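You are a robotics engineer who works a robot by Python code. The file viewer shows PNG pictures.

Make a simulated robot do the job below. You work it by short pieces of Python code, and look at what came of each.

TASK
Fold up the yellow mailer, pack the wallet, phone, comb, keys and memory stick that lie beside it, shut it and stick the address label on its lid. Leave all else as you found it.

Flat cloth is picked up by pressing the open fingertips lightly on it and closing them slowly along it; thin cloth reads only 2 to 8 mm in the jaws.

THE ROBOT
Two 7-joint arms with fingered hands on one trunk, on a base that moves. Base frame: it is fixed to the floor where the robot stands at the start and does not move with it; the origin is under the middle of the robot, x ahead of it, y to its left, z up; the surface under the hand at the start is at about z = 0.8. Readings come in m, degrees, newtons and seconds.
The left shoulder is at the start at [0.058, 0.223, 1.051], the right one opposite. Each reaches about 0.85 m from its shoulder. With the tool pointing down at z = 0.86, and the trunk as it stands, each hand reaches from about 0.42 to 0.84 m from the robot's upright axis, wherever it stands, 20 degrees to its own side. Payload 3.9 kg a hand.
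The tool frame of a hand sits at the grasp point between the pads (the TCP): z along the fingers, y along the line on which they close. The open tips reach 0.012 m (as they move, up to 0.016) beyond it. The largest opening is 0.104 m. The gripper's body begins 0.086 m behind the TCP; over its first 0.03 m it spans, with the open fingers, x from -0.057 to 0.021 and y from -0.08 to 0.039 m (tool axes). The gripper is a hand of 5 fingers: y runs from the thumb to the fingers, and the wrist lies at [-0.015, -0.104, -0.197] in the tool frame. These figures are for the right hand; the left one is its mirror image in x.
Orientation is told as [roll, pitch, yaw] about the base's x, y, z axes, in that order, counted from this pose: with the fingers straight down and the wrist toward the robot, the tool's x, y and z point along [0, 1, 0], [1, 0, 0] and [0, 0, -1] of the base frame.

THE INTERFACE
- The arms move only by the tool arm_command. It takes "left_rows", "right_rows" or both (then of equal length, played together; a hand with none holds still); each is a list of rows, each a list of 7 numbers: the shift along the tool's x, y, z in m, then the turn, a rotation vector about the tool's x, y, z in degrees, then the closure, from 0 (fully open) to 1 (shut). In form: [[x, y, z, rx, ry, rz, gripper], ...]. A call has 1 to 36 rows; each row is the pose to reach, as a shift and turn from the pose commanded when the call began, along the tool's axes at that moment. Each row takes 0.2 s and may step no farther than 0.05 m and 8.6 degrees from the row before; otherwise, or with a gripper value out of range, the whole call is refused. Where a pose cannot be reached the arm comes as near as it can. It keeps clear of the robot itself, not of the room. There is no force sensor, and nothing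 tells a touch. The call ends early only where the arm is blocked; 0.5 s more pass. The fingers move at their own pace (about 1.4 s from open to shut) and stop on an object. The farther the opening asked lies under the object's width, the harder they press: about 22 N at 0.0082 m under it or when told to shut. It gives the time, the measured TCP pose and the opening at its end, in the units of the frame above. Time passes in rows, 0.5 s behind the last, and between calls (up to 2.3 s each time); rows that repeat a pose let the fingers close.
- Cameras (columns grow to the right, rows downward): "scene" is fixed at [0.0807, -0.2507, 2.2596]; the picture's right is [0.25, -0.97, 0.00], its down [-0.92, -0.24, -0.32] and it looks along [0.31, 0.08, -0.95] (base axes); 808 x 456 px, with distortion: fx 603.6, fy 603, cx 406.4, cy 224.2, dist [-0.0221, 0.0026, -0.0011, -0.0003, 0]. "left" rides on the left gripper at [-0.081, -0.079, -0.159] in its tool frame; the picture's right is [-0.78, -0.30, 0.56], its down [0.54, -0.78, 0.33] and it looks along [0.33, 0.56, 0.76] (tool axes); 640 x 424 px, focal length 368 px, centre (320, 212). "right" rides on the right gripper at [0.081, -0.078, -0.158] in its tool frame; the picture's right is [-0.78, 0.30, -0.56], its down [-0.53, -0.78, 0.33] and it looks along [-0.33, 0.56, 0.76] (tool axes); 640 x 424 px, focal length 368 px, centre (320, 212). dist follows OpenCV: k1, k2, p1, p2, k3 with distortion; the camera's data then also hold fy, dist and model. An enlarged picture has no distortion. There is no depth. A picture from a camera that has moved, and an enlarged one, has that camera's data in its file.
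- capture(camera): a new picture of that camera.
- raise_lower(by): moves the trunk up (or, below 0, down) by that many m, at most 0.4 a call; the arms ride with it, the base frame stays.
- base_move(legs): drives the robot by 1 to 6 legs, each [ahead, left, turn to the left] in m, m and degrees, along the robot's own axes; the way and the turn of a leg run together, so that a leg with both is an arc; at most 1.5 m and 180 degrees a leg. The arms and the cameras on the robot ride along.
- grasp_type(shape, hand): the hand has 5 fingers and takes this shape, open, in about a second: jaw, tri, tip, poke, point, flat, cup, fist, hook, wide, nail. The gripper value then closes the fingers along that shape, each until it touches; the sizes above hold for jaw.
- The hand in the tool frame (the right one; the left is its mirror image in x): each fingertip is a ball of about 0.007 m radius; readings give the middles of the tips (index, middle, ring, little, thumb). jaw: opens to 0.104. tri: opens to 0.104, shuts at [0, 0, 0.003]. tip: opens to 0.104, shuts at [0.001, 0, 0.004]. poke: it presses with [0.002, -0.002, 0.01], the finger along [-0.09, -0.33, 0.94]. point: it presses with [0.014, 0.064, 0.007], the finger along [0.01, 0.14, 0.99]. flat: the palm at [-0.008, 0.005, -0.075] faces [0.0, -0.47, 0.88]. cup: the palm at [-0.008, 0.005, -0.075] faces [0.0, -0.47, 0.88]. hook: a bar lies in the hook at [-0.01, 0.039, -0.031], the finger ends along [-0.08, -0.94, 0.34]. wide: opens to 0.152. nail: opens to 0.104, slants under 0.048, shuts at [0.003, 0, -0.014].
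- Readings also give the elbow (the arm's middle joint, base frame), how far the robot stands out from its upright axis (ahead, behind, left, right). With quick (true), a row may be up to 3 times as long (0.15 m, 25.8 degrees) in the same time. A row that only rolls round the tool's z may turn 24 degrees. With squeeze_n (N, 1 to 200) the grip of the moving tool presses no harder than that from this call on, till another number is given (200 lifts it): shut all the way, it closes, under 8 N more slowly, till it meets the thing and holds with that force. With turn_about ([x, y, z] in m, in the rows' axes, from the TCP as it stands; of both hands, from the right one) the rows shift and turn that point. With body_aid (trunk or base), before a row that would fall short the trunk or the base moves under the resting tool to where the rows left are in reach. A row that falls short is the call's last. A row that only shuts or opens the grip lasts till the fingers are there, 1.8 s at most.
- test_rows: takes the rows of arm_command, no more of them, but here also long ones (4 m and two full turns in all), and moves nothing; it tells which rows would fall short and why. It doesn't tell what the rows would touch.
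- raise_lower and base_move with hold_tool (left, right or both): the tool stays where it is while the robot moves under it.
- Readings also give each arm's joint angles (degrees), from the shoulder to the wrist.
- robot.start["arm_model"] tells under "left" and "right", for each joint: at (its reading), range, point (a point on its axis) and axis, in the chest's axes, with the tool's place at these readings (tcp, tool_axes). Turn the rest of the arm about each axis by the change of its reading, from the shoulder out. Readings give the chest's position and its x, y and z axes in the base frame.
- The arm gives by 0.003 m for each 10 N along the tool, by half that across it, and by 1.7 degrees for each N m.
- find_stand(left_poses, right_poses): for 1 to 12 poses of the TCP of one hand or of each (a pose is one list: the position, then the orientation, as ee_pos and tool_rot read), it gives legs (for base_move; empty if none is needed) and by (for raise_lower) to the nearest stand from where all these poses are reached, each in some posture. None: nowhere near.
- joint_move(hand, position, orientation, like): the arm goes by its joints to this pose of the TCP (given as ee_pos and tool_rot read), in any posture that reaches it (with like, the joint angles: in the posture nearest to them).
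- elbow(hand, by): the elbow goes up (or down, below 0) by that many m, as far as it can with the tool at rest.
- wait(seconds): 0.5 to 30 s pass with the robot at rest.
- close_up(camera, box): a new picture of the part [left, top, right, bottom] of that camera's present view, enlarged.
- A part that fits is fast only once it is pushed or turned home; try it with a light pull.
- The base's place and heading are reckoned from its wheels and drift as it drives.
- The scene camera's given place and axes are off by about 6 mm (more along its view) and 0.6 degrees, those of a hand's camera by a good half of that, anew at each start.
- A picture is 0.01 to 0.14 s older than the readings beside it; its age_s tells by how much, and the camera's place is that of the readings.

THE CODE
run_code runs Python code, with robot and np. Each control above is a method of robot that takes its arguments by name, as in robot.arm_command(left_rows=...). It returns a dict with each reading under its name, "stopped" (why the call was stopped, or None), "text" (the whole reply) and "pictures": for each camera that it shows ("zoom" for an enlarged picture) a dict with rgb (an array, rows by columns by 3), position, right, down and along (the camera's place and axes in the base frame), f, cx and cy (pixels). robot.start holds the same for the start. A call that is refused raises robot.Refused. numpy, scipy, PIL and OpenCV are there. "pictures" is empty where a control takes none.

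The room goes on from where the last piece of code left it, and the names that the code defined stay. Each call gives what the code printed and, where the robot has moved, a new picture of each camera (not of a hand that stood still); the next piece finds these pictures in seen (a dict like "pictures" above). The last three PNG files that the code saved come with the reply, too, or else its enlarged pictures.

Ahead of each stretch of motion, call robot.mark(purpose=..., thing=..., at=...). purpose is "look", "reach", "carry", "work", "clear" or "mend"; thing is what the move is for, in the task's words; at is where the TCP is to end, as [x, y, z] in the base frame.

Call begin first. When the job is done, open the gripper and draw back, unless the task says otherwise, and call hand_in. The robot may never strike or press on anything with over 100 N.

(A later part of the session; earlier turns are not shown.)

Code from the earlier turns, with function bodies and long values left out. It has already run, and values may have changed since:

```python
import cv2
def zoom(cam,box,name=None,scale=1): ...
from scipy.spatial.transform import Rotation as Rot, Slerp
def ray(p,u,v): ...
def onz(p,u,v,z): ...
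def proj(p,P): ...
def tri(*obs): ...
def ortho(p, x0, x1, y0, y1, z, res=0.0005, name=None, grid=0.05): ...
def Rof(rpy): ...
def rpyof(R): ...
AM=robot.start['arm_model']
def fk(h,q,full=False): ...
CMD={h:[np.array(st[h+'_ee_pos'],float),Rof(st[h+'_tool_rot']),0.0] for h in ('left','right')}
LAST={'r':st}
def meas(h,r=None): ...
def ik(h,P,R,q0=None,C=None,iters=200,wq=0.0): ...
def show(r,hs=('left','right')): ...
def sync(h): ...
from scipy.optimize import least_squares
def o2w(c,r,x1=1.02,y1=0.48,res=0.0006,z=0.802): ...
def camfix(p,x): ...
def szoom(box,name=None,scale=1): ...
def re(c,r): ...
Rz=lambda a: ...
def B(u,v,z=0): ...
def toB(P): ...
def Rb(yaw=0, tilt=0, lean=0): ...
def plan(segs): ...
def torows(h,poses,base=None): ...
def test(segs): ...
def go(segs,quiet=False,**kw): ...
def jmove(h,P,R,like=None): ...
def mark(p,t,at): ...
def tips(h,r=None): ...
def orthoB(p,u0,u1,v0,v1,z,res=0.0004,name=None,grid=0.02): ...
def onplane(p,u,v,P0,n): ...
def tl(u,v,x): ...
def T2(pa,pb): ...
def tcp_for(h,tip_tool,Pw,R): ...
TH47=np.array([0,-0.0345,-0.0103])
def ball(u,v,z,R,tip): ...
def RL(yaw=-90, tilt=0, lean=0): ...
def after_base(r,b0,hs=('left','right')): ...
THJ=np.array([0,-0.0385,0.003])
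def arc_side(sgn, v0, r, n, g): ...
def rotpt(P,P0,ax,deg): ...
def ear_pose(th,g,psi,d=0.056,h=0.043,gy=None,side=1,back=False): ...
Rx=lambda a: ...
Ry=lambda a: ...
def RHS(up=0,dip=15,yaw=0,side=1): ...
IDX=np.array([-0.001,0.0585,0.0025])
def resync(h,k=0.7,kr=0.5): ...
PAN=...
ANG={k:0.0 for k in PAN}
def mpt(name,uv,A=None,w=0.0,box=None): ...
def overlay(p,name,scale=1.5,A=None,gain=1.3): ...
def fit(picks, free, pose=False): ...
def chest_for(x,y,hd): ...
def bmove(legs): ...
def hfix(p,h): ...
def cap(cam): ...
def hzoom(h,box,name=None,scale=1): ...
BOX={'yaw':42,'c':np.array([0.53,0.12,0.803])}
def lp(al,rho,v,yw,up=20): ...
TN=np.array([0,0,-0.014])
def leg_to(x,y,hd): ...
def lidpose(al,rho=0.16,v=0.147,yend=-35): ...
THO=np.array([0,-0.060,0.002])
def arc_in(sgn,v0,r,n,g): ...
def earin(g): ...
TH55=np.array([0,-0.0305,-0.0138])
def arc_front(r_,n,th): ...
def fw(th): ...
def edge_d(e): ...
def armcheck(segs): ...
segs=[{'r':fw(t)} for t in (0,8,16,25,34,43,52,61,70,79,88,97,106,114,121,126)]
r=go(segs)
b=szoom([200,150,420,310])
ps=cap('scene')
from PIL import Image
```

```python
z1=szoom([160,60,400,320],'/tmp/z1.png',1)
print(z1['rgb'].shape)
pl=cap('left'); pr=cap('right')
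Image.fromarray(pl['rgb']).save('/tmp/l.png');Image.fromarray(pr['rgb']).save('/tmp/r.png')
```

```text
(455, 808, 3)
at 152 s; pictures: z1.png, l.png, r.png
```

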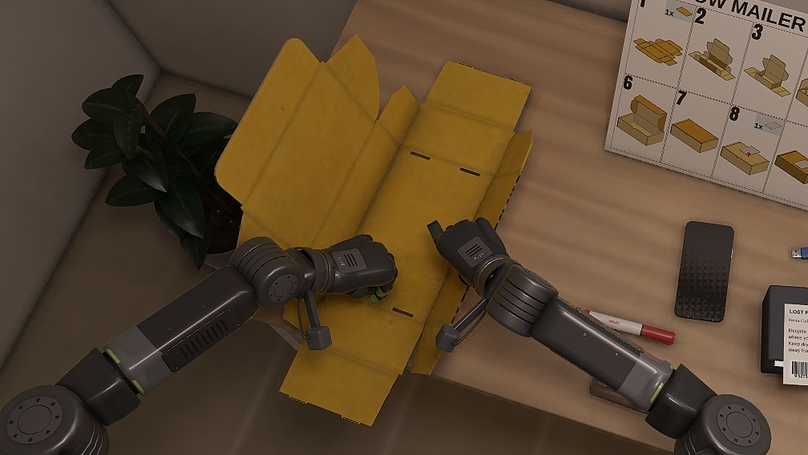

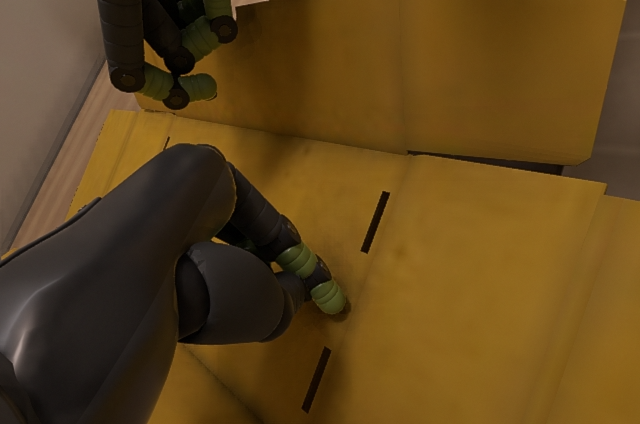

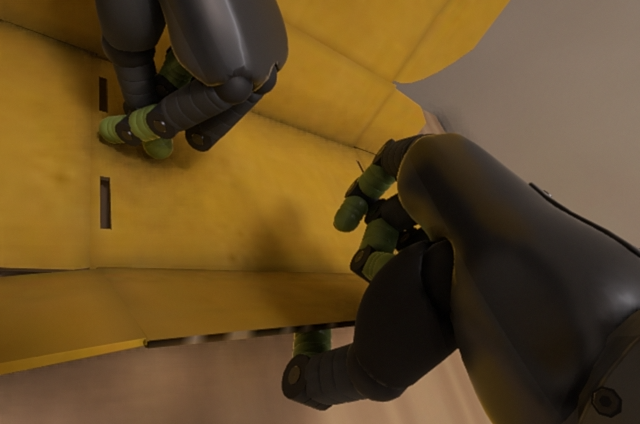

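```python
BOX['yaw']=82.; BOX['c']=np.array([0.57,0.21,0.803]); ANG['front']=80
picks=[(z1,1,'inR',(0.0737,-0.288),(446,61)),(z1,1,'inR',(-0.0737,-0.288),(532,86)),(z1,1,'inL',(0.0737,0.288),(279,391)),(z1,1,'inL',(-0.0737,0.288),(371,426)),
(z1,1,'base',(0.0425,-0.12),(420.5,155)),(z1,1,'base',(-0.0425,-0.12),(470,170.5)),(z1,1,'base',(-0.0425,0.12),(402.5,312.5)),
(pl,1,'base',(-0.059,0.12),(387,192)),(pl,1,'base',(-0.026,0.12),(364,252)),(pl,1,'base',(0.026,0.12),(328,348)),(pl,1,'base',(0.059,0.12),(306,411)),
(pr,1,'base',(-0.059,0.12),(106,228)),(pr,1,'base',(-0.026,0.12),(105,177)),(pr,1,'base',(0.059,0.12),(103,77)),
(pr,1,'front',(-0.158,0.1235),(146,345))]
fit(picks,['front'],pose=True)
overlay(z1,'/tmp/z1.png',1.5);overlay(pl,'/tmp/l.png');overlay(pr,'/tmp/r.png')
for h in ('left','right'): print(h,[toB(t).round(4) for t in tips(h)])
```

```text
{'front': np.float64(49.0)} {'yaw': np.float64(84.0762925026848), 'c': array([0.5773, 0.1949, 0.803 ])} res mm [-0.3 -3.1 -1.   4.   0.9 -3.9  4.2 -1.2 -1.4 -1.3  0.4  2.7  2.3 -1.5  3.5  7.   2.9  4.5  0.4  2.6 -2.7  2.  -0.1  6.8  0.5  4.8  1.8 -0.   0.3  0.1]
left [array([-0.0029,  0.1207,  0.0151]), array([0.0015, 0.1045, 0.0712]), array([0.0151, 0.0959, 0.0795]), array([0.0259, 0.0898, 0.0828]), array([-0.006 ,  0.0975,  0.017 ])]
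right [array([-0.0789,  0.0244,  0.0721]), array([-0.1199,  0.0376,  0.0952]), array([-0.133 ,  0.0258,  0.1031]), array([-0.1411,  0.0163,  0.1092]), array([-0.1307,  0.0531,  0.057 ])]
at 152 s; pictures: z1.png, l.png, r.png
```

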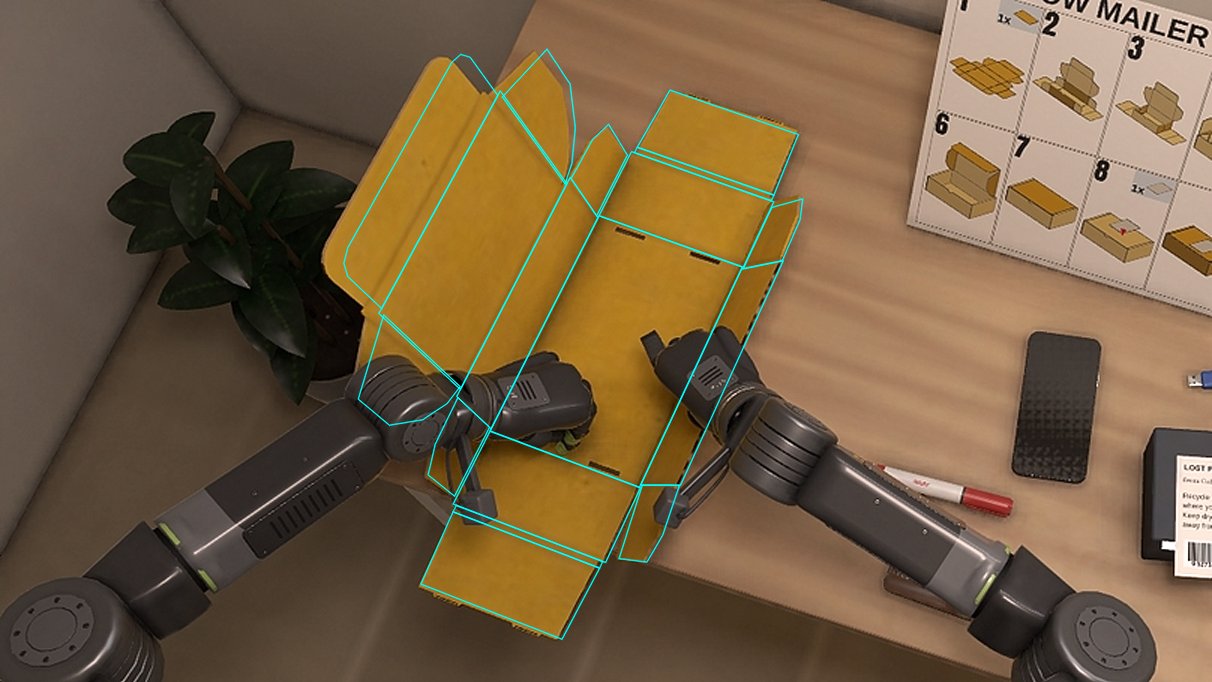

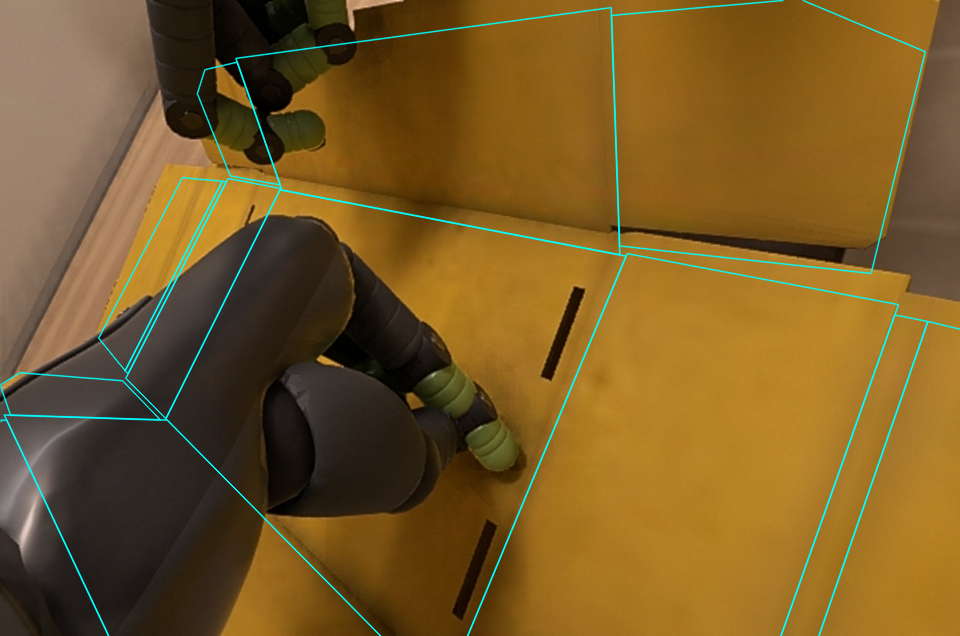

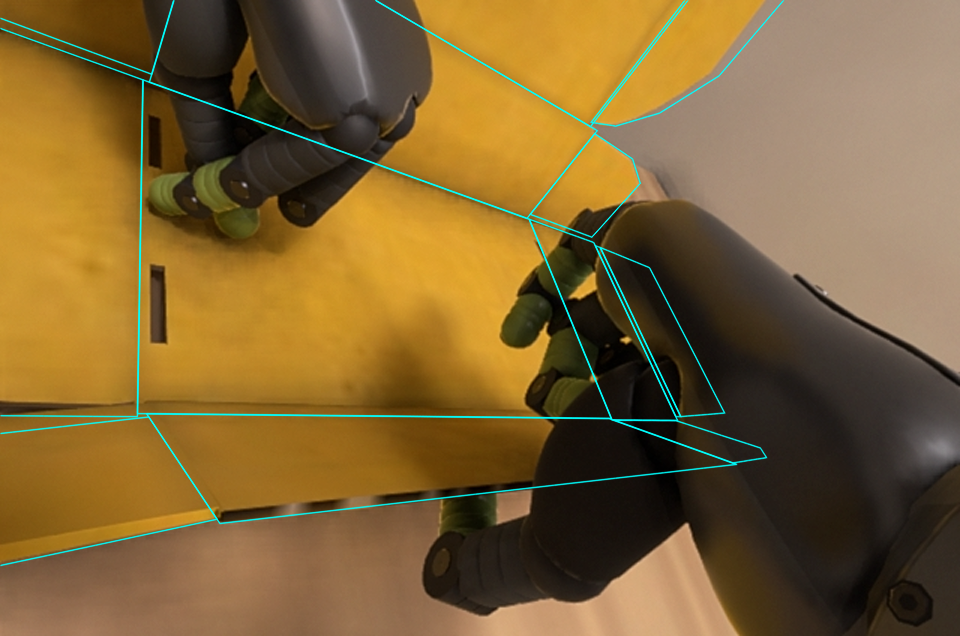

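```python
def fit6(picks,free,apply=False):
    def W(x,k,uv):
        A=dict(ANG); A.update(dict(zip(free,x[6:])))
        P=mpt(k,uv,A,0.0015,{'yaw':0,'c':np.zeros(3)})
        P=Rot.from_euler('xyz',[x[3],x[4],BOX['yaw']+x[5]],degrees=True).apply(P)+BOX['c']+x[:3]/1000
        return P
    def res(x):
        return np.concatenate([(proj(p,W(x,k,uv))[0]-np.array(px)/s)/p['f']*np.linalg.norm(BOX['c']-p['position'])*1000*(0.5 if p['position'][2]>2 else 1) for p,s,k,uv,px in picks])
    o=least_squares(res,np.r_[np.zeros(6),[ANG[k] for k in free]])
    print('dxyz mm',o.x[:3].round(1),'rot u,v,z',o.x[3:6].round(2),dict(zip(free,o.x[6:].round(1))),'res',o.fun.round(1))
    return o.x
picks2=picks+[(pl,1,'base',(-0.0795,0.126),(409,152)),(pl,1,'outL',(-0.0805,0.206),(606,183)),(pl,1,'inR',(-0.0737,-0.288),(110,110)),(pr,1,'base',(-0.0795,0.126),(90,269)),
 (z1,1,'lid',(0.3155,-0.116),(326,62)),(z1,1,'tuck',(0.384,-0.105),(296,37)),(z1,1,'eFR',(-0.14,-0.199),(532,131))]
x=fit6(picks2,['front','back','tuck','outL','outR'])
print(LAST['r']['text'])
```

```text
dxyz mm [-2.4 -2.4  8.2] rot u,v,z [-1.16  4.65 -0.13] {'front': np.float64(43.1), 'back': np.float64(82.0), 'tuck': np.float64(-1.4), 'outL': np.float64(2.6), 'outR': np.float64(-2.3)} res [ 0.8 -0.8 -0.1 -0.1  0.3 -1.2  0.4 -1.  -0.6 -1.  -0.1 -0.4  0.8 -0.8  1.  -1.   1.2 -0.7  0.9  0.3 -0.3  0.2  0.6  0.6  0.2 -0.3 -0.6 -0.2  1.2  0.2  2.8
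  2.6  1.6  0.4  0.5 -0.6  1.9 -2.1  0.1 -0.3 -0.1  0.4  1.6 -2.1]
t: 151.7
left_ee_pos: [0.4686, 0.1999, 0.816]
left_tool_rot: [0.2, -0.4, -46.2]
left_finger_gap: 0.0
left_shape: tip
left_fingertips: [[-0.0053, -0.0113, -0.0022], [0.0088, -0.0014, -0.0582], [0.0247, -0.0036, -0.0664], [0.0369, -0.0059, -0.0697], [0.0074, 0.0084, -0.0039]]
left_joint angles: [80.7, 30.9, -91.6, 80.8, 92.9, -44.2, -21.5]
left_elbow: [0.1373, 0.4215, 1.0717]
right_ee_pos: [0.5305, 0.0976, 0.8539]
right_tool_rot: [-0.1, -15.1, 53.5]
right_finger_gap: 0.0461
right_shape: nail
right_fingertips: [[0.0011, 0.0303, -0.0138], [-0.0085, -0.0042, -0.047], [-0.0253, -0.0073, -0.056], [-0.0376, -0.0078, -0.0624], [-0.0006, -0.0308, -0.0146]]
right_joint angles: [57.0, 34.2, -60.8, 98.5, 40.3, -51.1, 25.9]
right_elbow: [0.35, -0.3176, 0.9794]
left joints allow a turn about the tool's z of: [70.0, -160.0]
right joints allow a turn about the tool's z of: [100.0, -170.0]
trunk travel left (down, up): [-0.255, 0.136]
robot x, y, heading: [-0.0269, -0.0365, 19.8]
stands out: [0.62, 0.391, 0.442, 0.471]
chest position: [-0.0372, -0.0376, 1.1403]
chest axes: [[0.9391, 0.3365, -0.07], [-0.3373, 0.9414, 0.0005], [0.0661, 0.0231, 0.9975]]
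at 152 s; pictures: none, as the robot has not moved
```

```python
print(TH47,TH55,THJ,THO,IDX,TN)
for h in CMD: print(h,CMD[h][0],rpyof(CMD[h][1]),CMD[h][2])
print({k:AM['left'][k] for k in ['range']})
z2=hzoom('right',[240,260,440,424],'/tmp/z2.png')
```

```text
[ 0.     -0.0345 -0.0103] [ 0.     -0.0305 -0.0138] [ 0.     -0.0385  0.003 ] [ 0.    -0.06   0.002] [-0.001   0.0585  0.0025] [ 0.     0.    -0.014]
left [0.4684 0.2026 0.8075] [  0.       0.     -46.4309] 1.0
right [0.5274 0.101  0.8528] [ -0.     -15.      53.5691] 0.55
{'range': [[-66.0, 170.0], [-23.0, 147.0], [-147.0, 147.0], [2.0, 144.0], [-164.0, 164.0], [-115.0, 115.0], [-172.0, 172.0]]}
at 152 s; pictures: z2.png
```

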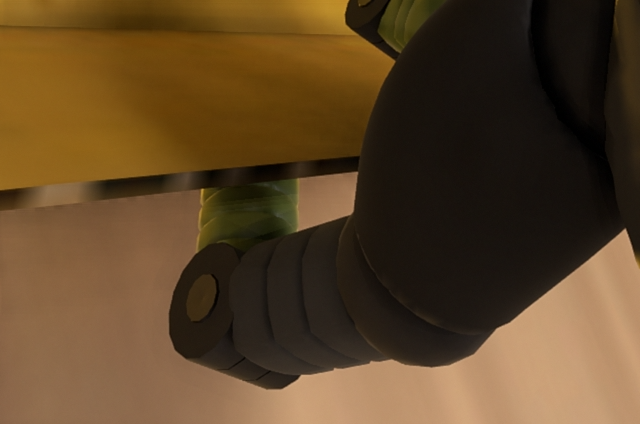

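```python
BOX['yaw']=83.95; BOX['c']=np.array([0.575,0.1925,0.803]); ANG.update(front=43,back=82)
Rr=RL(-20,12)
Pr=ball(-0.133,0.035,0.031,Rr,TH55)
print(Pr, toB(Pr+Rr@np.array([0.001,0.0303,-0.0138])))
segs=[{'r':(Pr,Rr,0.55),'n':4}]
armcheck(segs)
mark('mend','front wall of the mailer',Pr)
r=go(segs); show(r)
for h in ('left','right'): print(h,[toB(t).round(4) for t in tips(h)[[0,4]]])
pl=cap('left'); pr=cap('right'); ANG['front']=38
overlay(pl,'/tmp/l.png');overlay(pr,'/tmp/r.png')
```

```text
[0.5405 0.0933 0.8268] [-0.0768  0.0156  0.0436]
right clearance 0.157 (3, array([ 0.389, -0.245,  0.993])) ik err 0.0 elbow range 88.0 96.0
right [0.5405 0.0922 0.8245] [0.0, -12.0, 63.9] gap 0.0456 err mm [-0.  -1.1 -2.3] deg [ 0.  -0.  -0.1] q [60.1, 34.5, -64.5, 88.9, 59.2, -44.7, 4.2]
left [0.466  0.1995 0.8127] [-0.2, 0.0, -46.5] gap 0.0 err mm [-2.4 -3.1  5.2] deg [-0.1  0.1 -0.1] q [80.4, 30.8, -91.8, 80.7, 92.9, -44.2, -21.5]
right [0.5405 0.0922 0.8245] [0.0, -12.0, 63.9] gap 0.0456 err mm [-0.  -1.1 -2.3] deg [ 0.  -0.  -0.1] q [60.1, 34.5, -64.5, 88.9, 59.2, -44.7, 4.2]
left [array([-0.0012,  0.1212,  0.0119]), array([-0.0053,  0.0976,  0.0132])]
right [array([-0.0779,  0.0156,  0.0413]), array([-0.1335,  0.037 ,  0.0299])]
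at 153 s; pictures: scene, right, left, l.png, r.png
```

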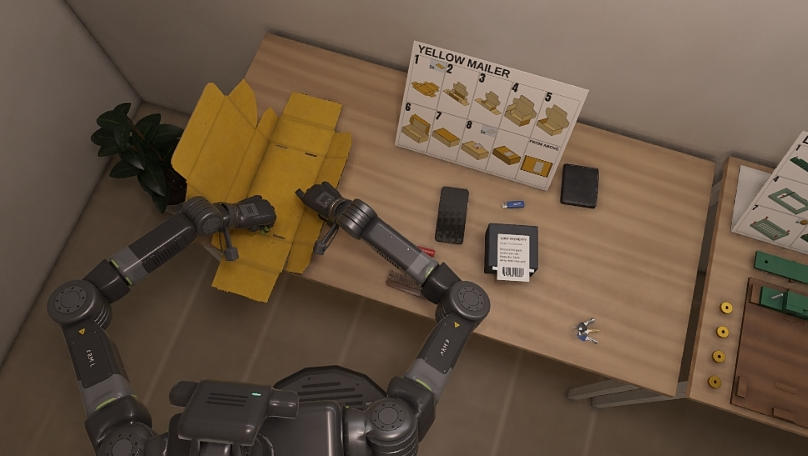

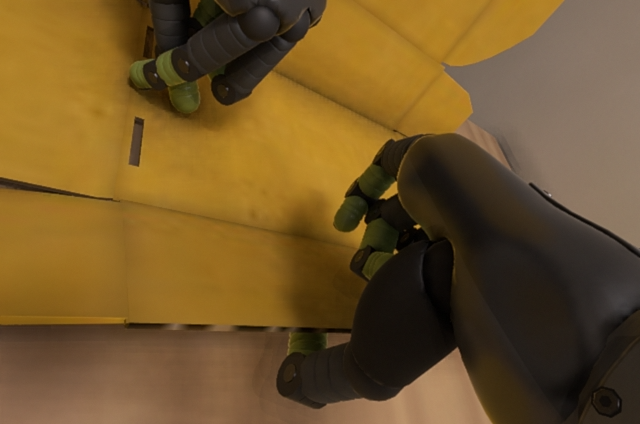

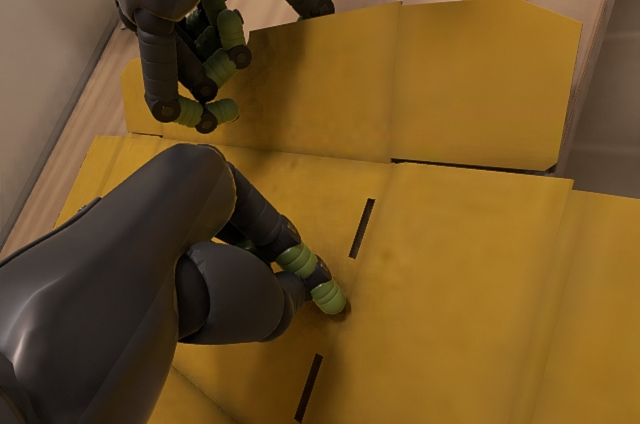

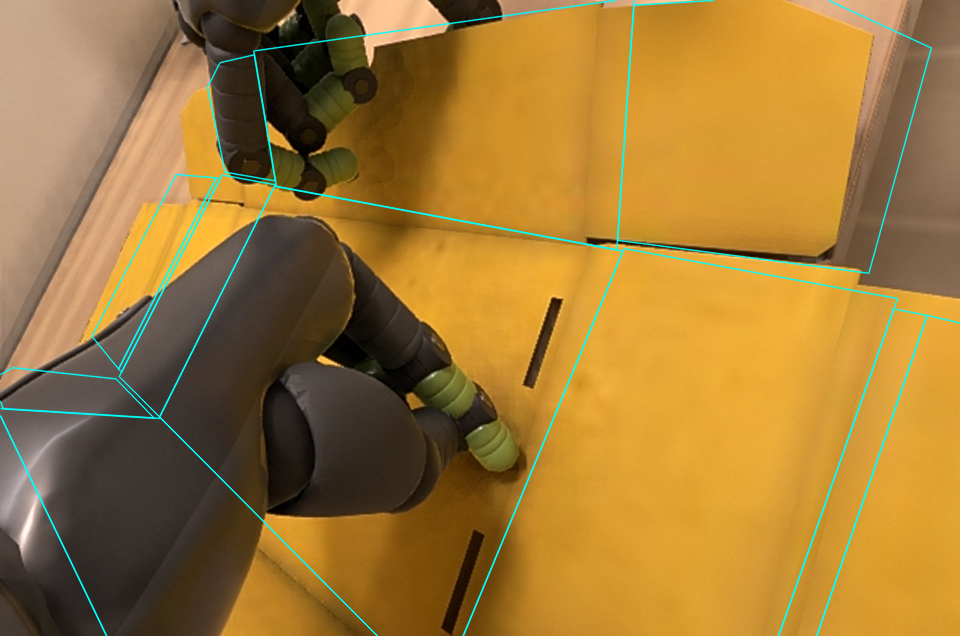

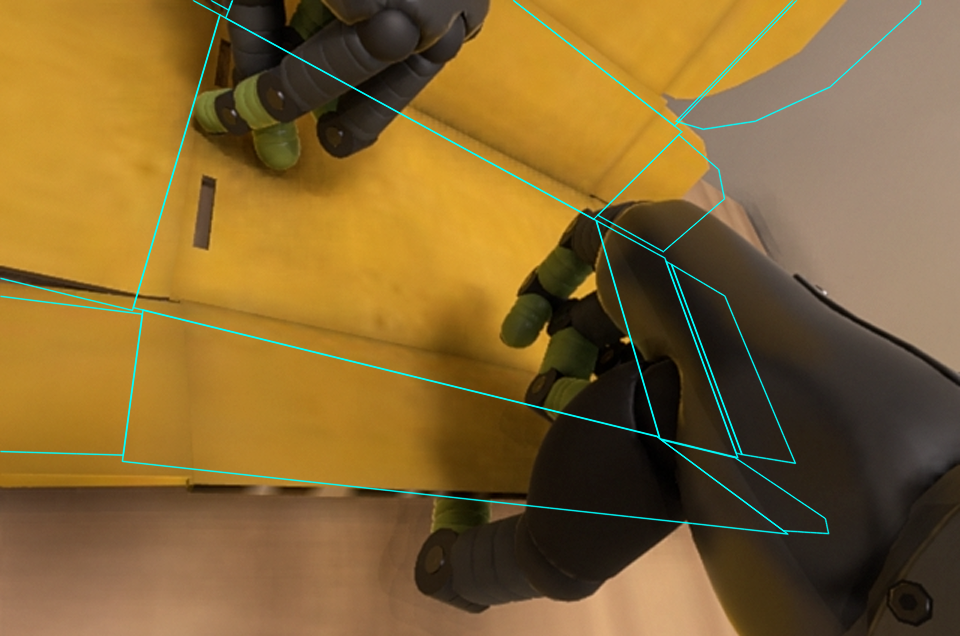

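```python
z1=szoom([160,60,400,320],'/tmp/z1.png',1)
Image.fromarray(cv2.resize(z1['rgb'],None,fx=1.5,fy=1.5,interpolation=cv2.INTER_CUBIC)).save('/tmp/z1.png')
```

```text
at 153 s; pictures: z1.png
```

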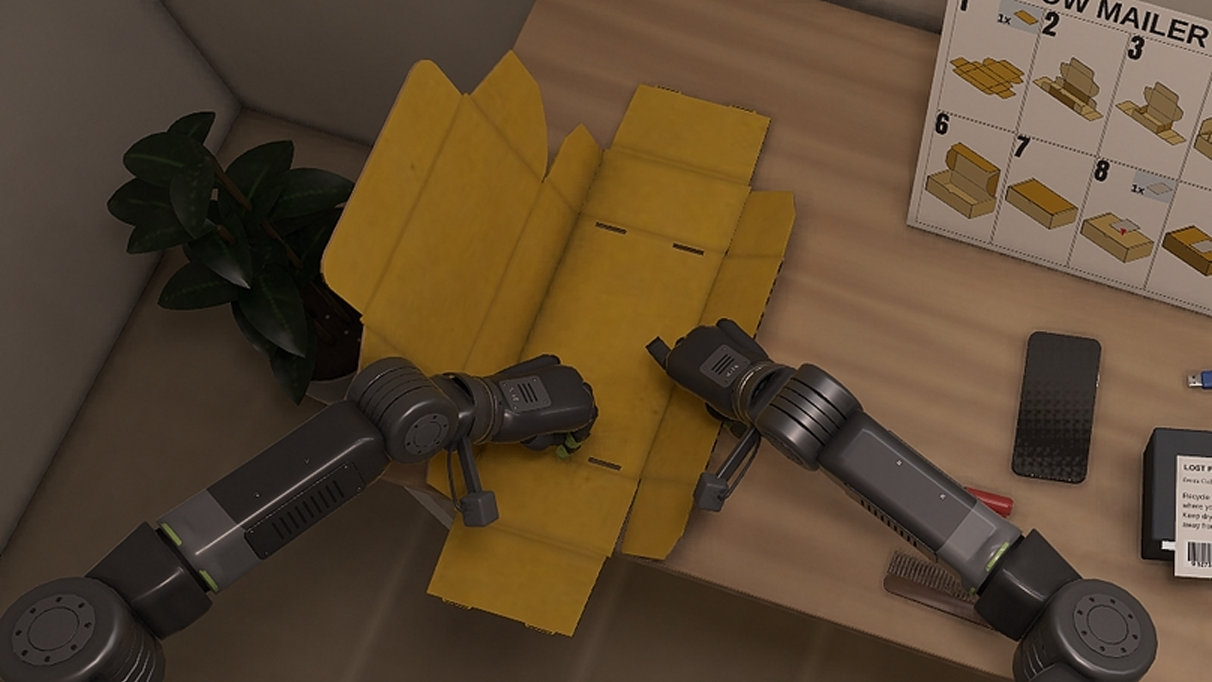

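```python
s=1.5
picks=[(z1,s,'inR',(0.0737,-0.288),(639,85)),(z1,s,'inR',(-0.0737,-0.288),(771,116)),(z1,s,'inL',(0.0737,0.288),(427,594)),(z1,s,'inL',(-0.0737,0.288),(573,635)),
(z1,s,'base',(0.0425,-0.12),(611,228)),(z1,s,'base',(-0.0425,-0.12),(688,249)),(z1,s,'base',(-0.0425,0.12),(605,464)),
(pl,1,'base',(-0.059,0.12),(371,199)),(pl,1,'base',(-0.026,0.12),(352,257)),(pl,1,'base',(0.026,0.12),(319,355)),(pl,1,'base',(0.059,0.12),(299,420)),
(pr,1,'base',(-0.059,0.12),(134,165)),(pr,1,'base',(-0.026,0.12),(139,118)),
(pr,1,'front',(-0.158,0.1235),(126,323)),(pl,1,'base',(-0.0795,0.126),(392,162)),(pl,1,'outL',(-0.0805,0.206),(573,179)),(pl,1,'inR',(-0.0737,-0.288),(95,136)),
 (z1,s,'lid',(0.3155,-0.116),(467,95)),(z1,s,'tuck',(0.384,-0.105),(427,59)),(z1,s,'eFR',(-0.14,-0.199),(794,192)),(pl,1,'front',(-0.158,0.1235),(401,2))]
x=fit6(picks,['front','back','tuck','outL','outR'])
```

```text
dxyz mm [ 3.5 11.9  4.1] rot u,v,z [-0.84  2.56  4.23] {'front': np.float64(26.7), 'back': np.float64(80.3), 'tuck': np.float64(2.9), 'outL': np.float64(1.2), 'outR': np.float64(-1.6)} res [ 0.7 -0.7  0.2  0.2  0.4 -1.6 -0.3 -0.4  0.  -1.   0.4 -1.2  0.3 -0.9  0.7 -0.9  0.6 -0.1  1.5  0.1  0.5  0.7 -0.4 -0.7 -0.3 -0.9  1.5  0.6  1.   1.1  0.2
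  0.6  0.2 -0.3  0.2 -1.3  0.1 -0.3  0.1 -1.7  0.6 -0.5]
at 153 s; pictures: none, as the robot has not moved
```

```python
BOX['yaw']=83.95+4.23; BOX['c']=np.array([0.5785,0.2044,0.803]); ANG.update(front=27,back=80.5,tuck=0)
def go(segs,quiet=False,tol=0.012,**kw):
    out=plan(segs); n=len(next(iter(out.values())))
    for i in range(0,n,36):
        r=robot.arm_command(**{h+'_rows':torows(h,out[h][i:i+36]) for h in out},**kw)
        for h in out: CMD[h]=list(out[h][min(i+36,n)-1])
        LAST['r']=r
        bad=r.get('stopped') or any(np.linalg.norm(meas(h,r)[0]-CMD[h][0])>tol for h in out)
        if bad:
            print('!!',r['text'][:600]); show(r,list(out)); raise RuntimeError('fell short')
    if not quiet: show(r,list(out))
    return r
def btips(hs=('left','right'),idx=(0,4)):
    for h in hs: print(h,[toB(t).round(4) for t in tips(h)[list(idx)]])
def shape(h,s):
    r=robot.grasp_type(shape=s,hand=h); CMD[h][2]=0; LAST['r']=r; return r
btips()
Rl=RL(-102,0)
Pup=B(0.004,0.088,0.045)
Rr=RL(-22,16); Pr=ball(-0.141,0.046,0.021,Rr,TH55)
segs=[{'l':(CMD['left'][0]+[0,0,0.02],None,None),'r':(Pr,Rr,0.55),'n':2},{'l':(Pup,Rl,0.6)}]
armcheck(segs)
mark('mend','hold on the mailer floor',Pup)
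go(segs)
shape('left','jaw'); show(LAST['r']); btips()
pl=cap('left'); pr=cap('right')
overlay(pl,'/tmp/l.png');overlay(pr,'/tmp/r.png')
```

```text
left [array([-0.0043,  0.124 ,  0.0119]), array([-0.0101,  0.1008,  0.0132])]
right [array([-0.0885,  0.0244,  0.0413]), array([-0.1425,  0.0498,  0.0299])]
left clearance 0.213 (0, array([0.407, 0.289, 1.015])) ik err 0.0001 elbow range 80.0 88.0
right clearance 0.149 (1, array([ 0.385, -0.253,  0.982])) ik err 0.0 elbow range 88.0 88.0
left [0.4887 0.2092 0.8508] [-0.4, 0.1, -13.7] gap 0.04 err mm [-2.  -2.   2.8] deg [-0.4  0.2  0.1] q [87.0, 30.3, -95.9, 88.5, 64.1, -48.1, 34.9]
right [0.5418 0.0943 0.8182] [0.2, -15.9, 66.0] gap 0.046 err mm [ 0.4 -0.9 -0.9] deg [-0.   0.2 -0.1] q [57.8, 35.3, -64.1, 87.9, 62.3, -38.8, -1.3]
left [0.4888 0.2089 0.8506] [-0.4, 0.2, -13.7] gap 0.0947 err mm [-1.9 -2.3  2.6] deg [-0.3  0.3  0.1] q [87.0, 30.2, -95.9, 88.5, 64.2, -48.1, 34.8]
right [0.5419 0.0942 0.8181] [0.2, -15.9, 66.0] gap 0.046 err mm [ 0.5 -1.  -1. ] deg [-0.   0.2 -0.1] q [57.8, 35.3, -64.1, 87.9, 62.2, -38.9, -1.3]
left [array([-0.0155,  0.0365,  0.0439]), array([0.0137, 0.1477, 0.046 ])]
right [array([-0.0874,  0.0245,  0.0367]), array([-0.1424,  0.0468,  0.0209])]
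at 156 s; pictures: scene, right, left, l.png, r.png
```

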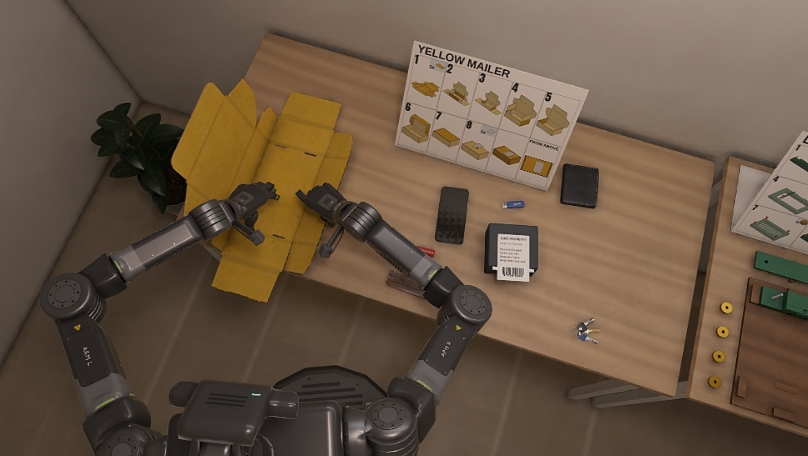

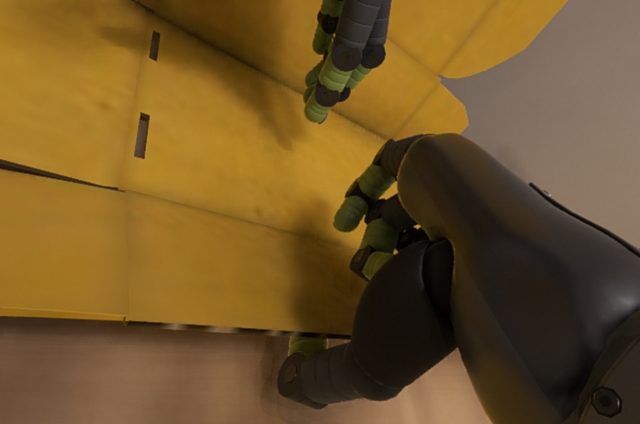

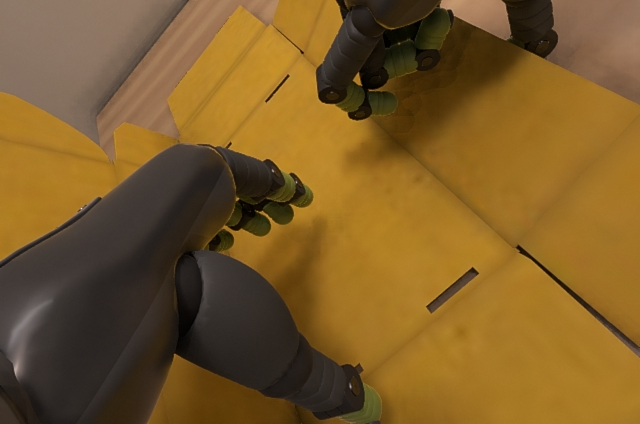

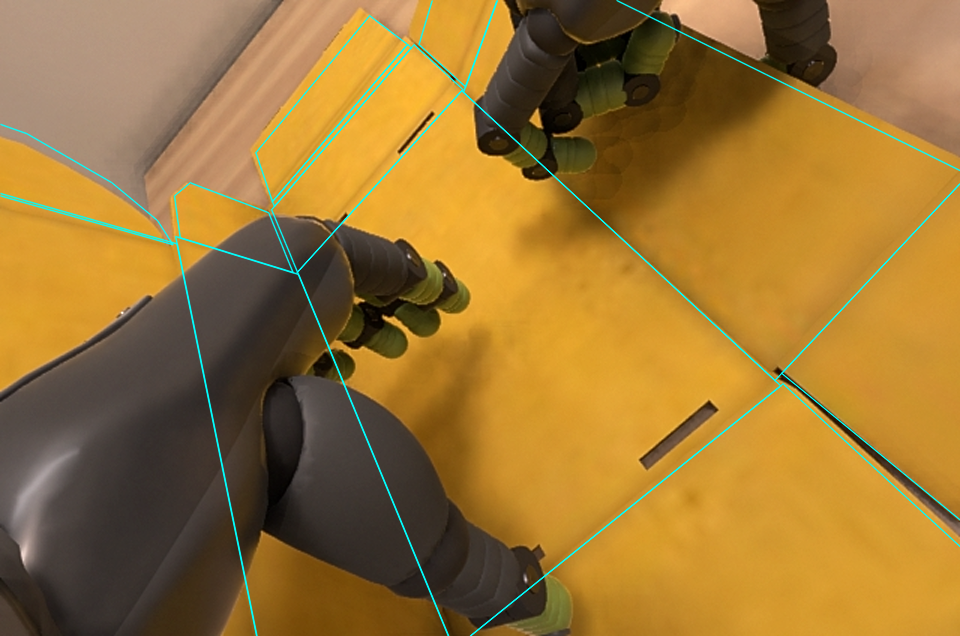

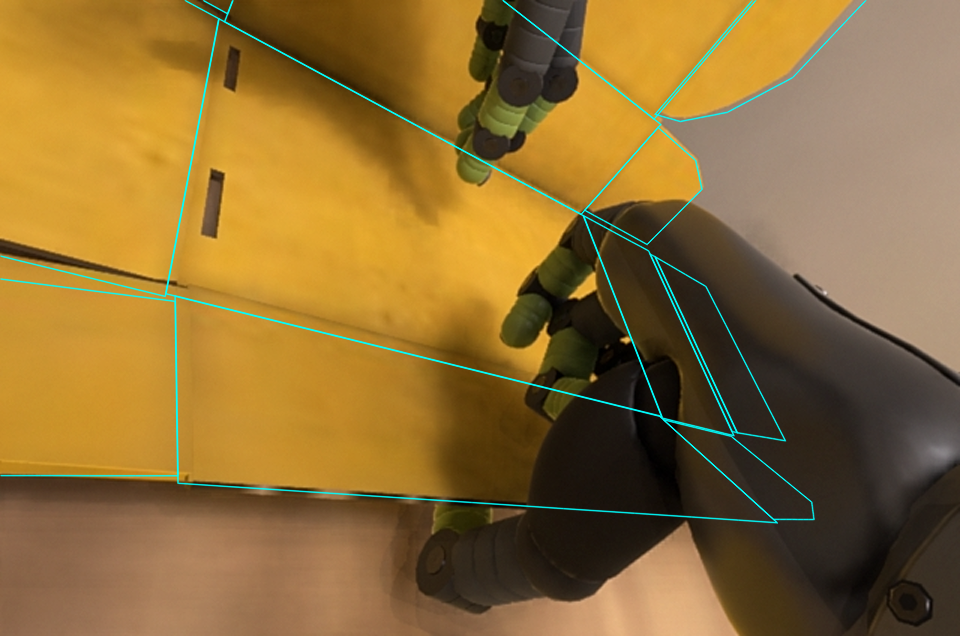

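```python
resync('left',0.9); resync('right',0.5)
Pd=B(0.004,0.086,0.001)
mark('reach','mailer floor',Pd)
go([{'l':(B(0.004,0.086,0.03),None,0.66),'n':4},{'l':(B(0.004,0.086,0.016),None,0.66),'n':2},{'l':(Pd,None,0.66),'n':3}],tol=0.016)
btips(idx=range(5))
pl=cap('left'); pr=cap('right')
overlay(pl,'/tmp/l.png');overlay(pr,'/tmp/r.png')
```

```text
left [0.4954 0.2119 0.8137] [-0.6, -0.5, -13.6] gap 0.0339 err mm [2.7 0.8 9.7] deg [-0.5 -0.5  0.2] q [82.5, 29.1, -96.2, 84.8, 60.8, -44.0, 34.4]
left [array([-0.0054,  0.0628,  0.0083]), array([0.0112, 0.0593, 0.0082]), array([0.0272, 0.0538, 0.0107]), array([0.0407, 0.0484, 0.0226]), array([0.0081, 0.1014, 0.0089])]
right [array([-0.0875,  0.0251,  0.0363]), array([-0.1303,  0.0321,  0.0587]), array([-0.1417,  0.0186,  0.0665]), array([-0.1484,  0.008 ,  0.0725]), array([-0.1433,  0.0482,  0.0192])]
at 159 s; pictures: scene, left, l.png, r.png
```

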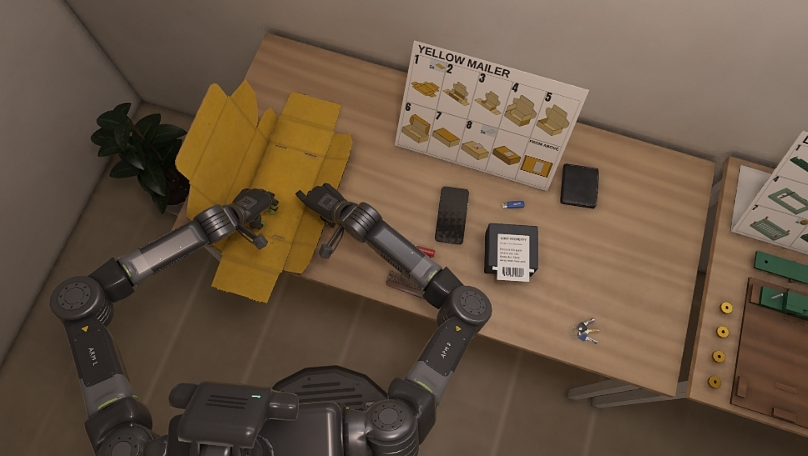

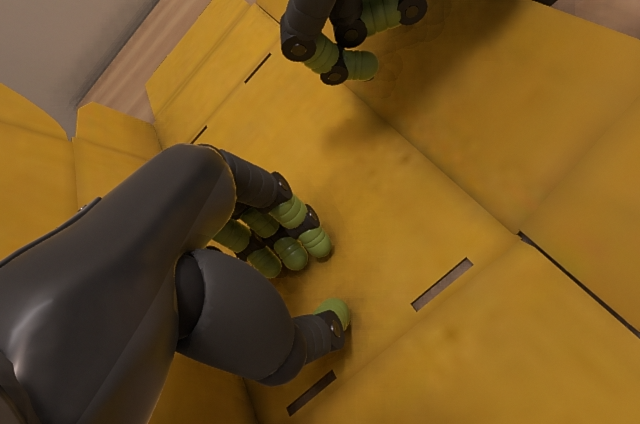

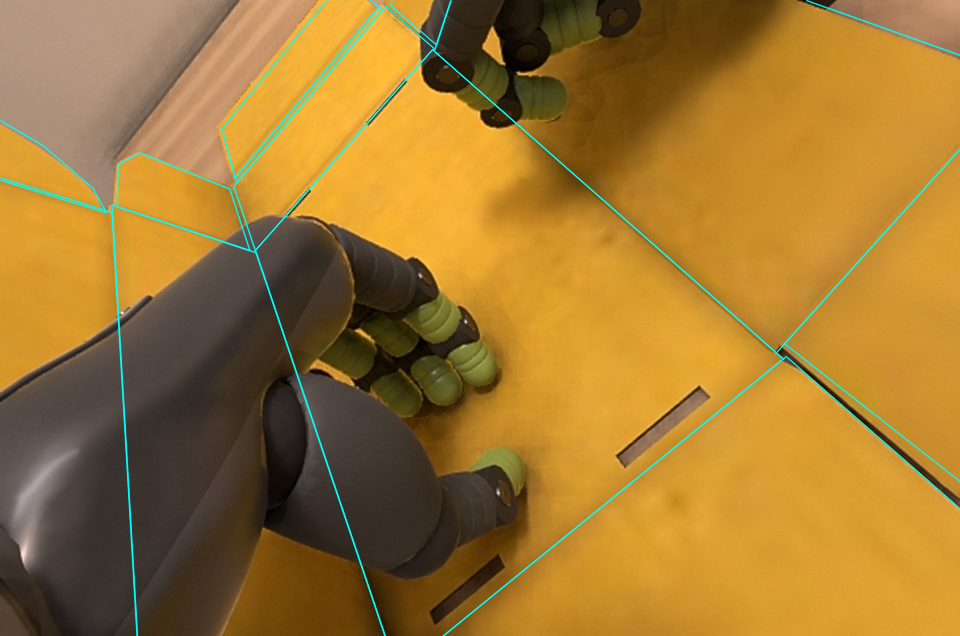

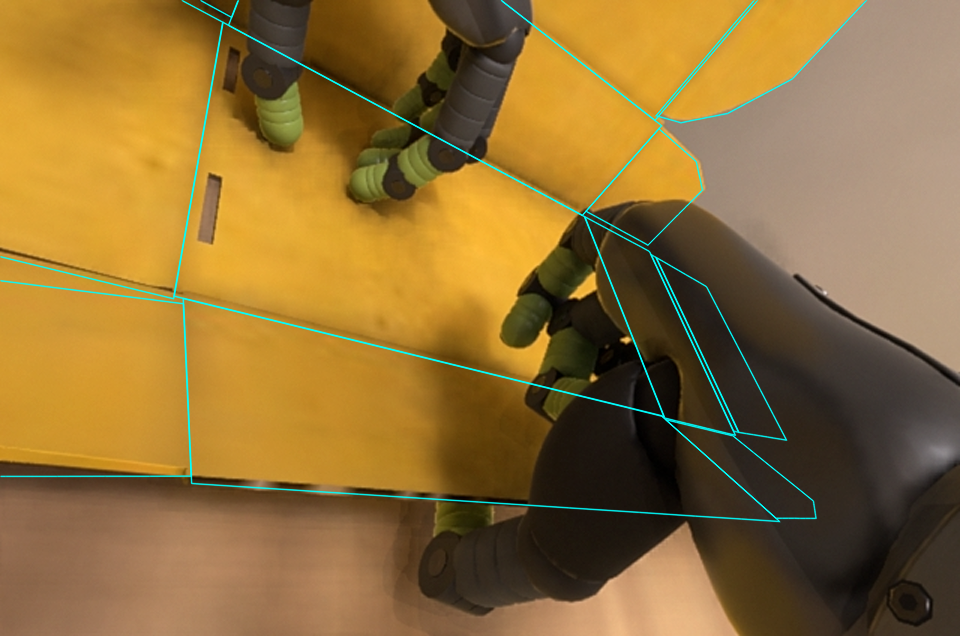

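```python
def THN(g): return np.array([-0.0003,-(0.052*(1-g)+0.0075),-0.0145])
def fw(th):
    u,z=arc_front(np.interp(th,[27,60],[.066,.062]),.009,th)
    R=RL(-22,np.interp(th,[27,60,90,127],[16,16,25,33])); g=float(np.interp(th,[70,127],[0.55,0.76]))
    return ball(u,np.interp(th,[27,90],[.047,.044]),z,R,THN(g)),R,g
segs=[{'r':fw(th)} for th in range(35,104,8)]
armcheck(segs+[{'r':fw(127)}])
mark('work','front wall of the mailer',fw(127)[0])
r=go(segs); show(r,['left']); btips()
pl=cap('left'); pr=cap('right'); ANG['front']=99
overlay(pl,'/tmp/l.png');overlay(pr,'/tmp/r.png')
```

```text
right clearance 0.152 (0, array([ 0.386, -0.25 ,  0.986])) ik err 0.0002 elbow range 84.0 88.0
right [0.5442 0.1514 0.8667] [-0.3, -26.9, 66.4] gap 0.0364 err mm [ 0.7 -2.5  2.5] deg [-0.1 -0.2  0.1] q [57.5, 29.9, -60.8, 87.3, 56.3, -32.5, 2.1]
left [0.4957 0.2114 0.8149] [-0.5, -0.6, -13.5] gap 0.0321 err mm [ 3.   0.3 10.9] deg [-0.5 -0.6  0.3] q [82.5, 29.1, -96.1, 84.8, 60.7, -44.0, 34.5]
left [array([-0.0062,  0.0614,  0.0078]), array([0.0084, 0.1013, 0.0092])]
right [array([-0.0393,  0.0292,  0.0874]), array([-0.0832,  0.0443,  0.0645])]
at 161 s; pictures: scene, right, l.png, r.png
```

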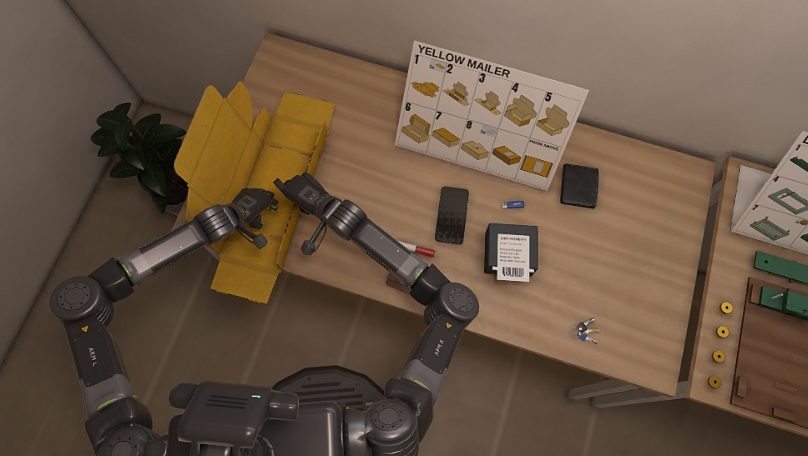

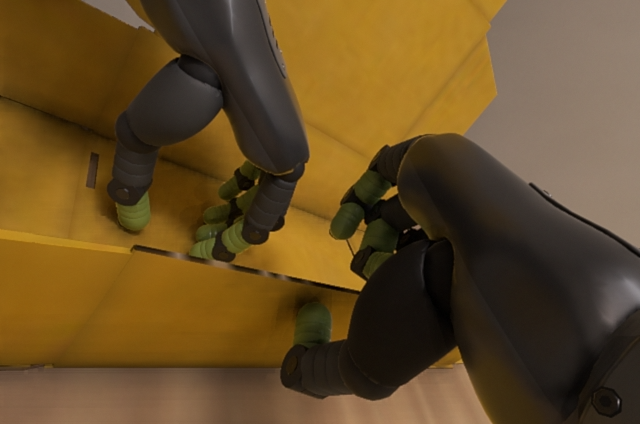

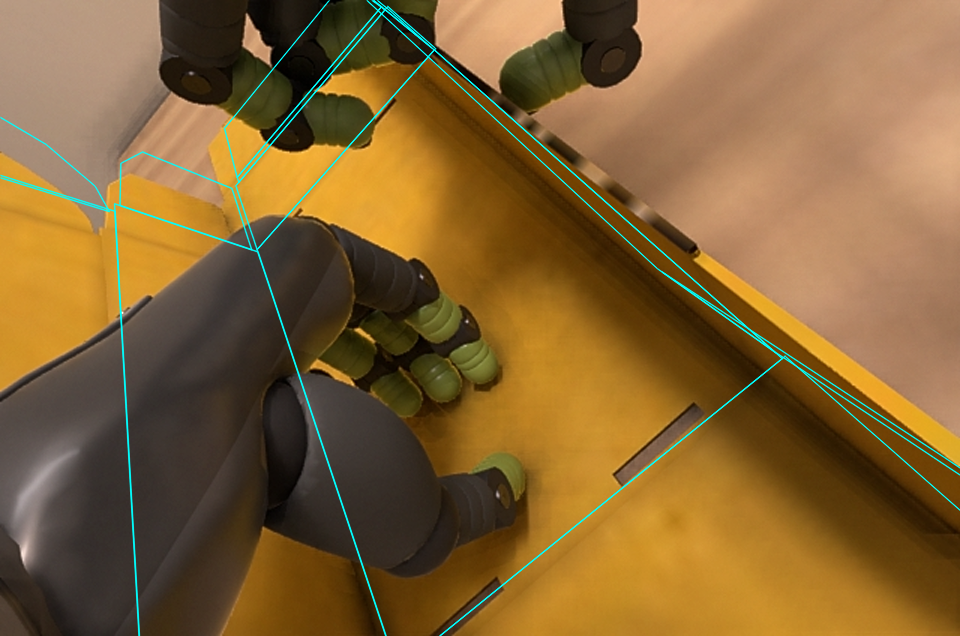

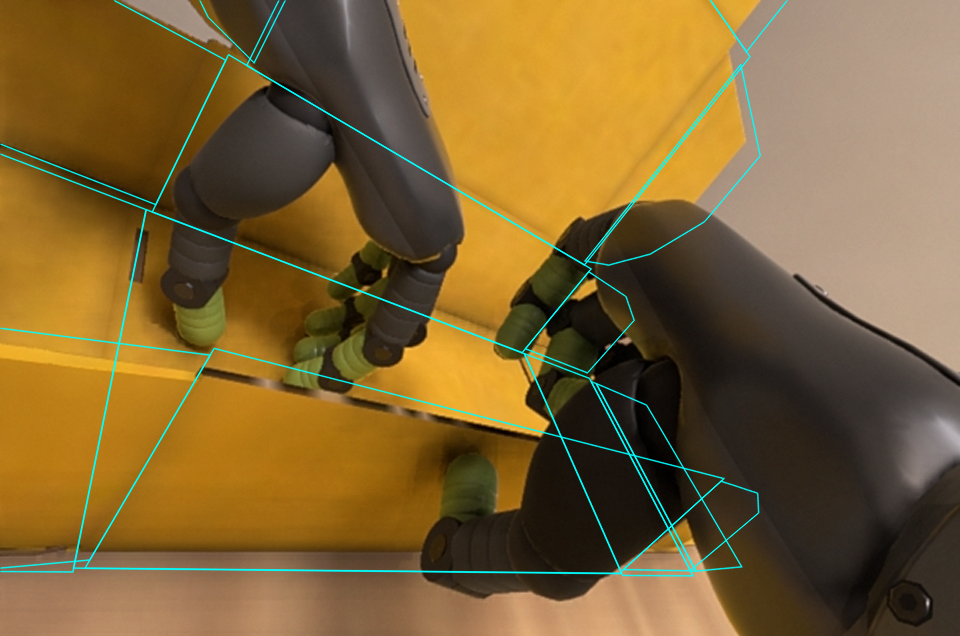

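```python
s=1.5
picks=[(pl,s,'base',(-0.059,0.12),(700,410)),(pl,s,'base',(-0.026,0.12),(618,481)),(pl,s,'front',(-0.158,0.1235),(697,254)),(pl,s,'inR',(0.0737,-0.288),(209,150)),(pr,s,'front',(-0.158,0.1235),(203,373)),(pr,s,'base',(0.026,0.12),(136,282)),(pr,s,'base',(0.059,0.12),(143,230)),(pl,s,'base',(0.026,0.12),(496,583))]
fit(picks,['front'],pose=True)
btips()
```

```text
{'front': np.float64(88.9)} {'yaw': np.float64(89.71414205906208), 'c': array([0.5741, 0.2135, 0.803 ])} res mm [-0.1 -0.6 -0.8 -0.2 -0.8 -4.   0.8 -2.  -1.  -3.  -1.5 -0.9 -1.1 -0.8  0.4  0.3]
left [array([-0.0136,  0.0571,  0.0078]), array([0.0021, 0.0966, 0.0092])]
right [array([-0.0476,  0.0257,  0.0874]), array([-0.0911,  0.0421,  0.0645])]
at 161 s; pictures: none, as the robot has not moved
```

```python
def fw(th):
    u,z=arc_front(.063,.007,th)
    R=RL(-23,np.interp(th,[90,127],[27,33])); g=float(np.interp(th,[90,127],[0.66,0.76]))
    return ball(u,.040,z,R,THN(g)),R,g
segs=[{'l':(CMD['left'][0]-[0,0,0.001],None,None),'r':fw(98)}]+[{'r':fw(th)} for th in (106,114,122,129)]+[{'r':fw(129),'n':2}]
r=go(segs,tol=0.018); btips()
pl=cap('left'); pr=cap('right'); ANG['front']=127
overlay(pl,'/tmp/l.png');overlay(pr,'/tmp/r.png')
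```

```text
left [0.4951 0.2104 0.8155] [-0.4, 0.1, -13.7] gap 0.0355 err mm [ 2.4 -0.7 12.5] deg [-0.2  0.   0.1] q [82.9, 28.5, -96.2, 84.1, 62.0, -44.8, 33.5]
right [0.5448 0.1869 0.8579] [-0.2, -33.1, 66.8] gap 0.0256 err mm [ 1.5 -4.2  2.8] deg [ 0.  -0.2 -0. ] q [55.3, 25.1, -60.8, 82.2, 55.3, -24.1, -1.1]
left [array([-0.0149,  0.056 ,  0.0083]), array([0.0045, 0.1062, 0.0079])]
right [array([-0.0173,  0.0277,  0.0772]), array([-0.0505,  0.04  ,  0.0562])]
at 163 s; pictures: scene, right, left, l.png, r.png
```

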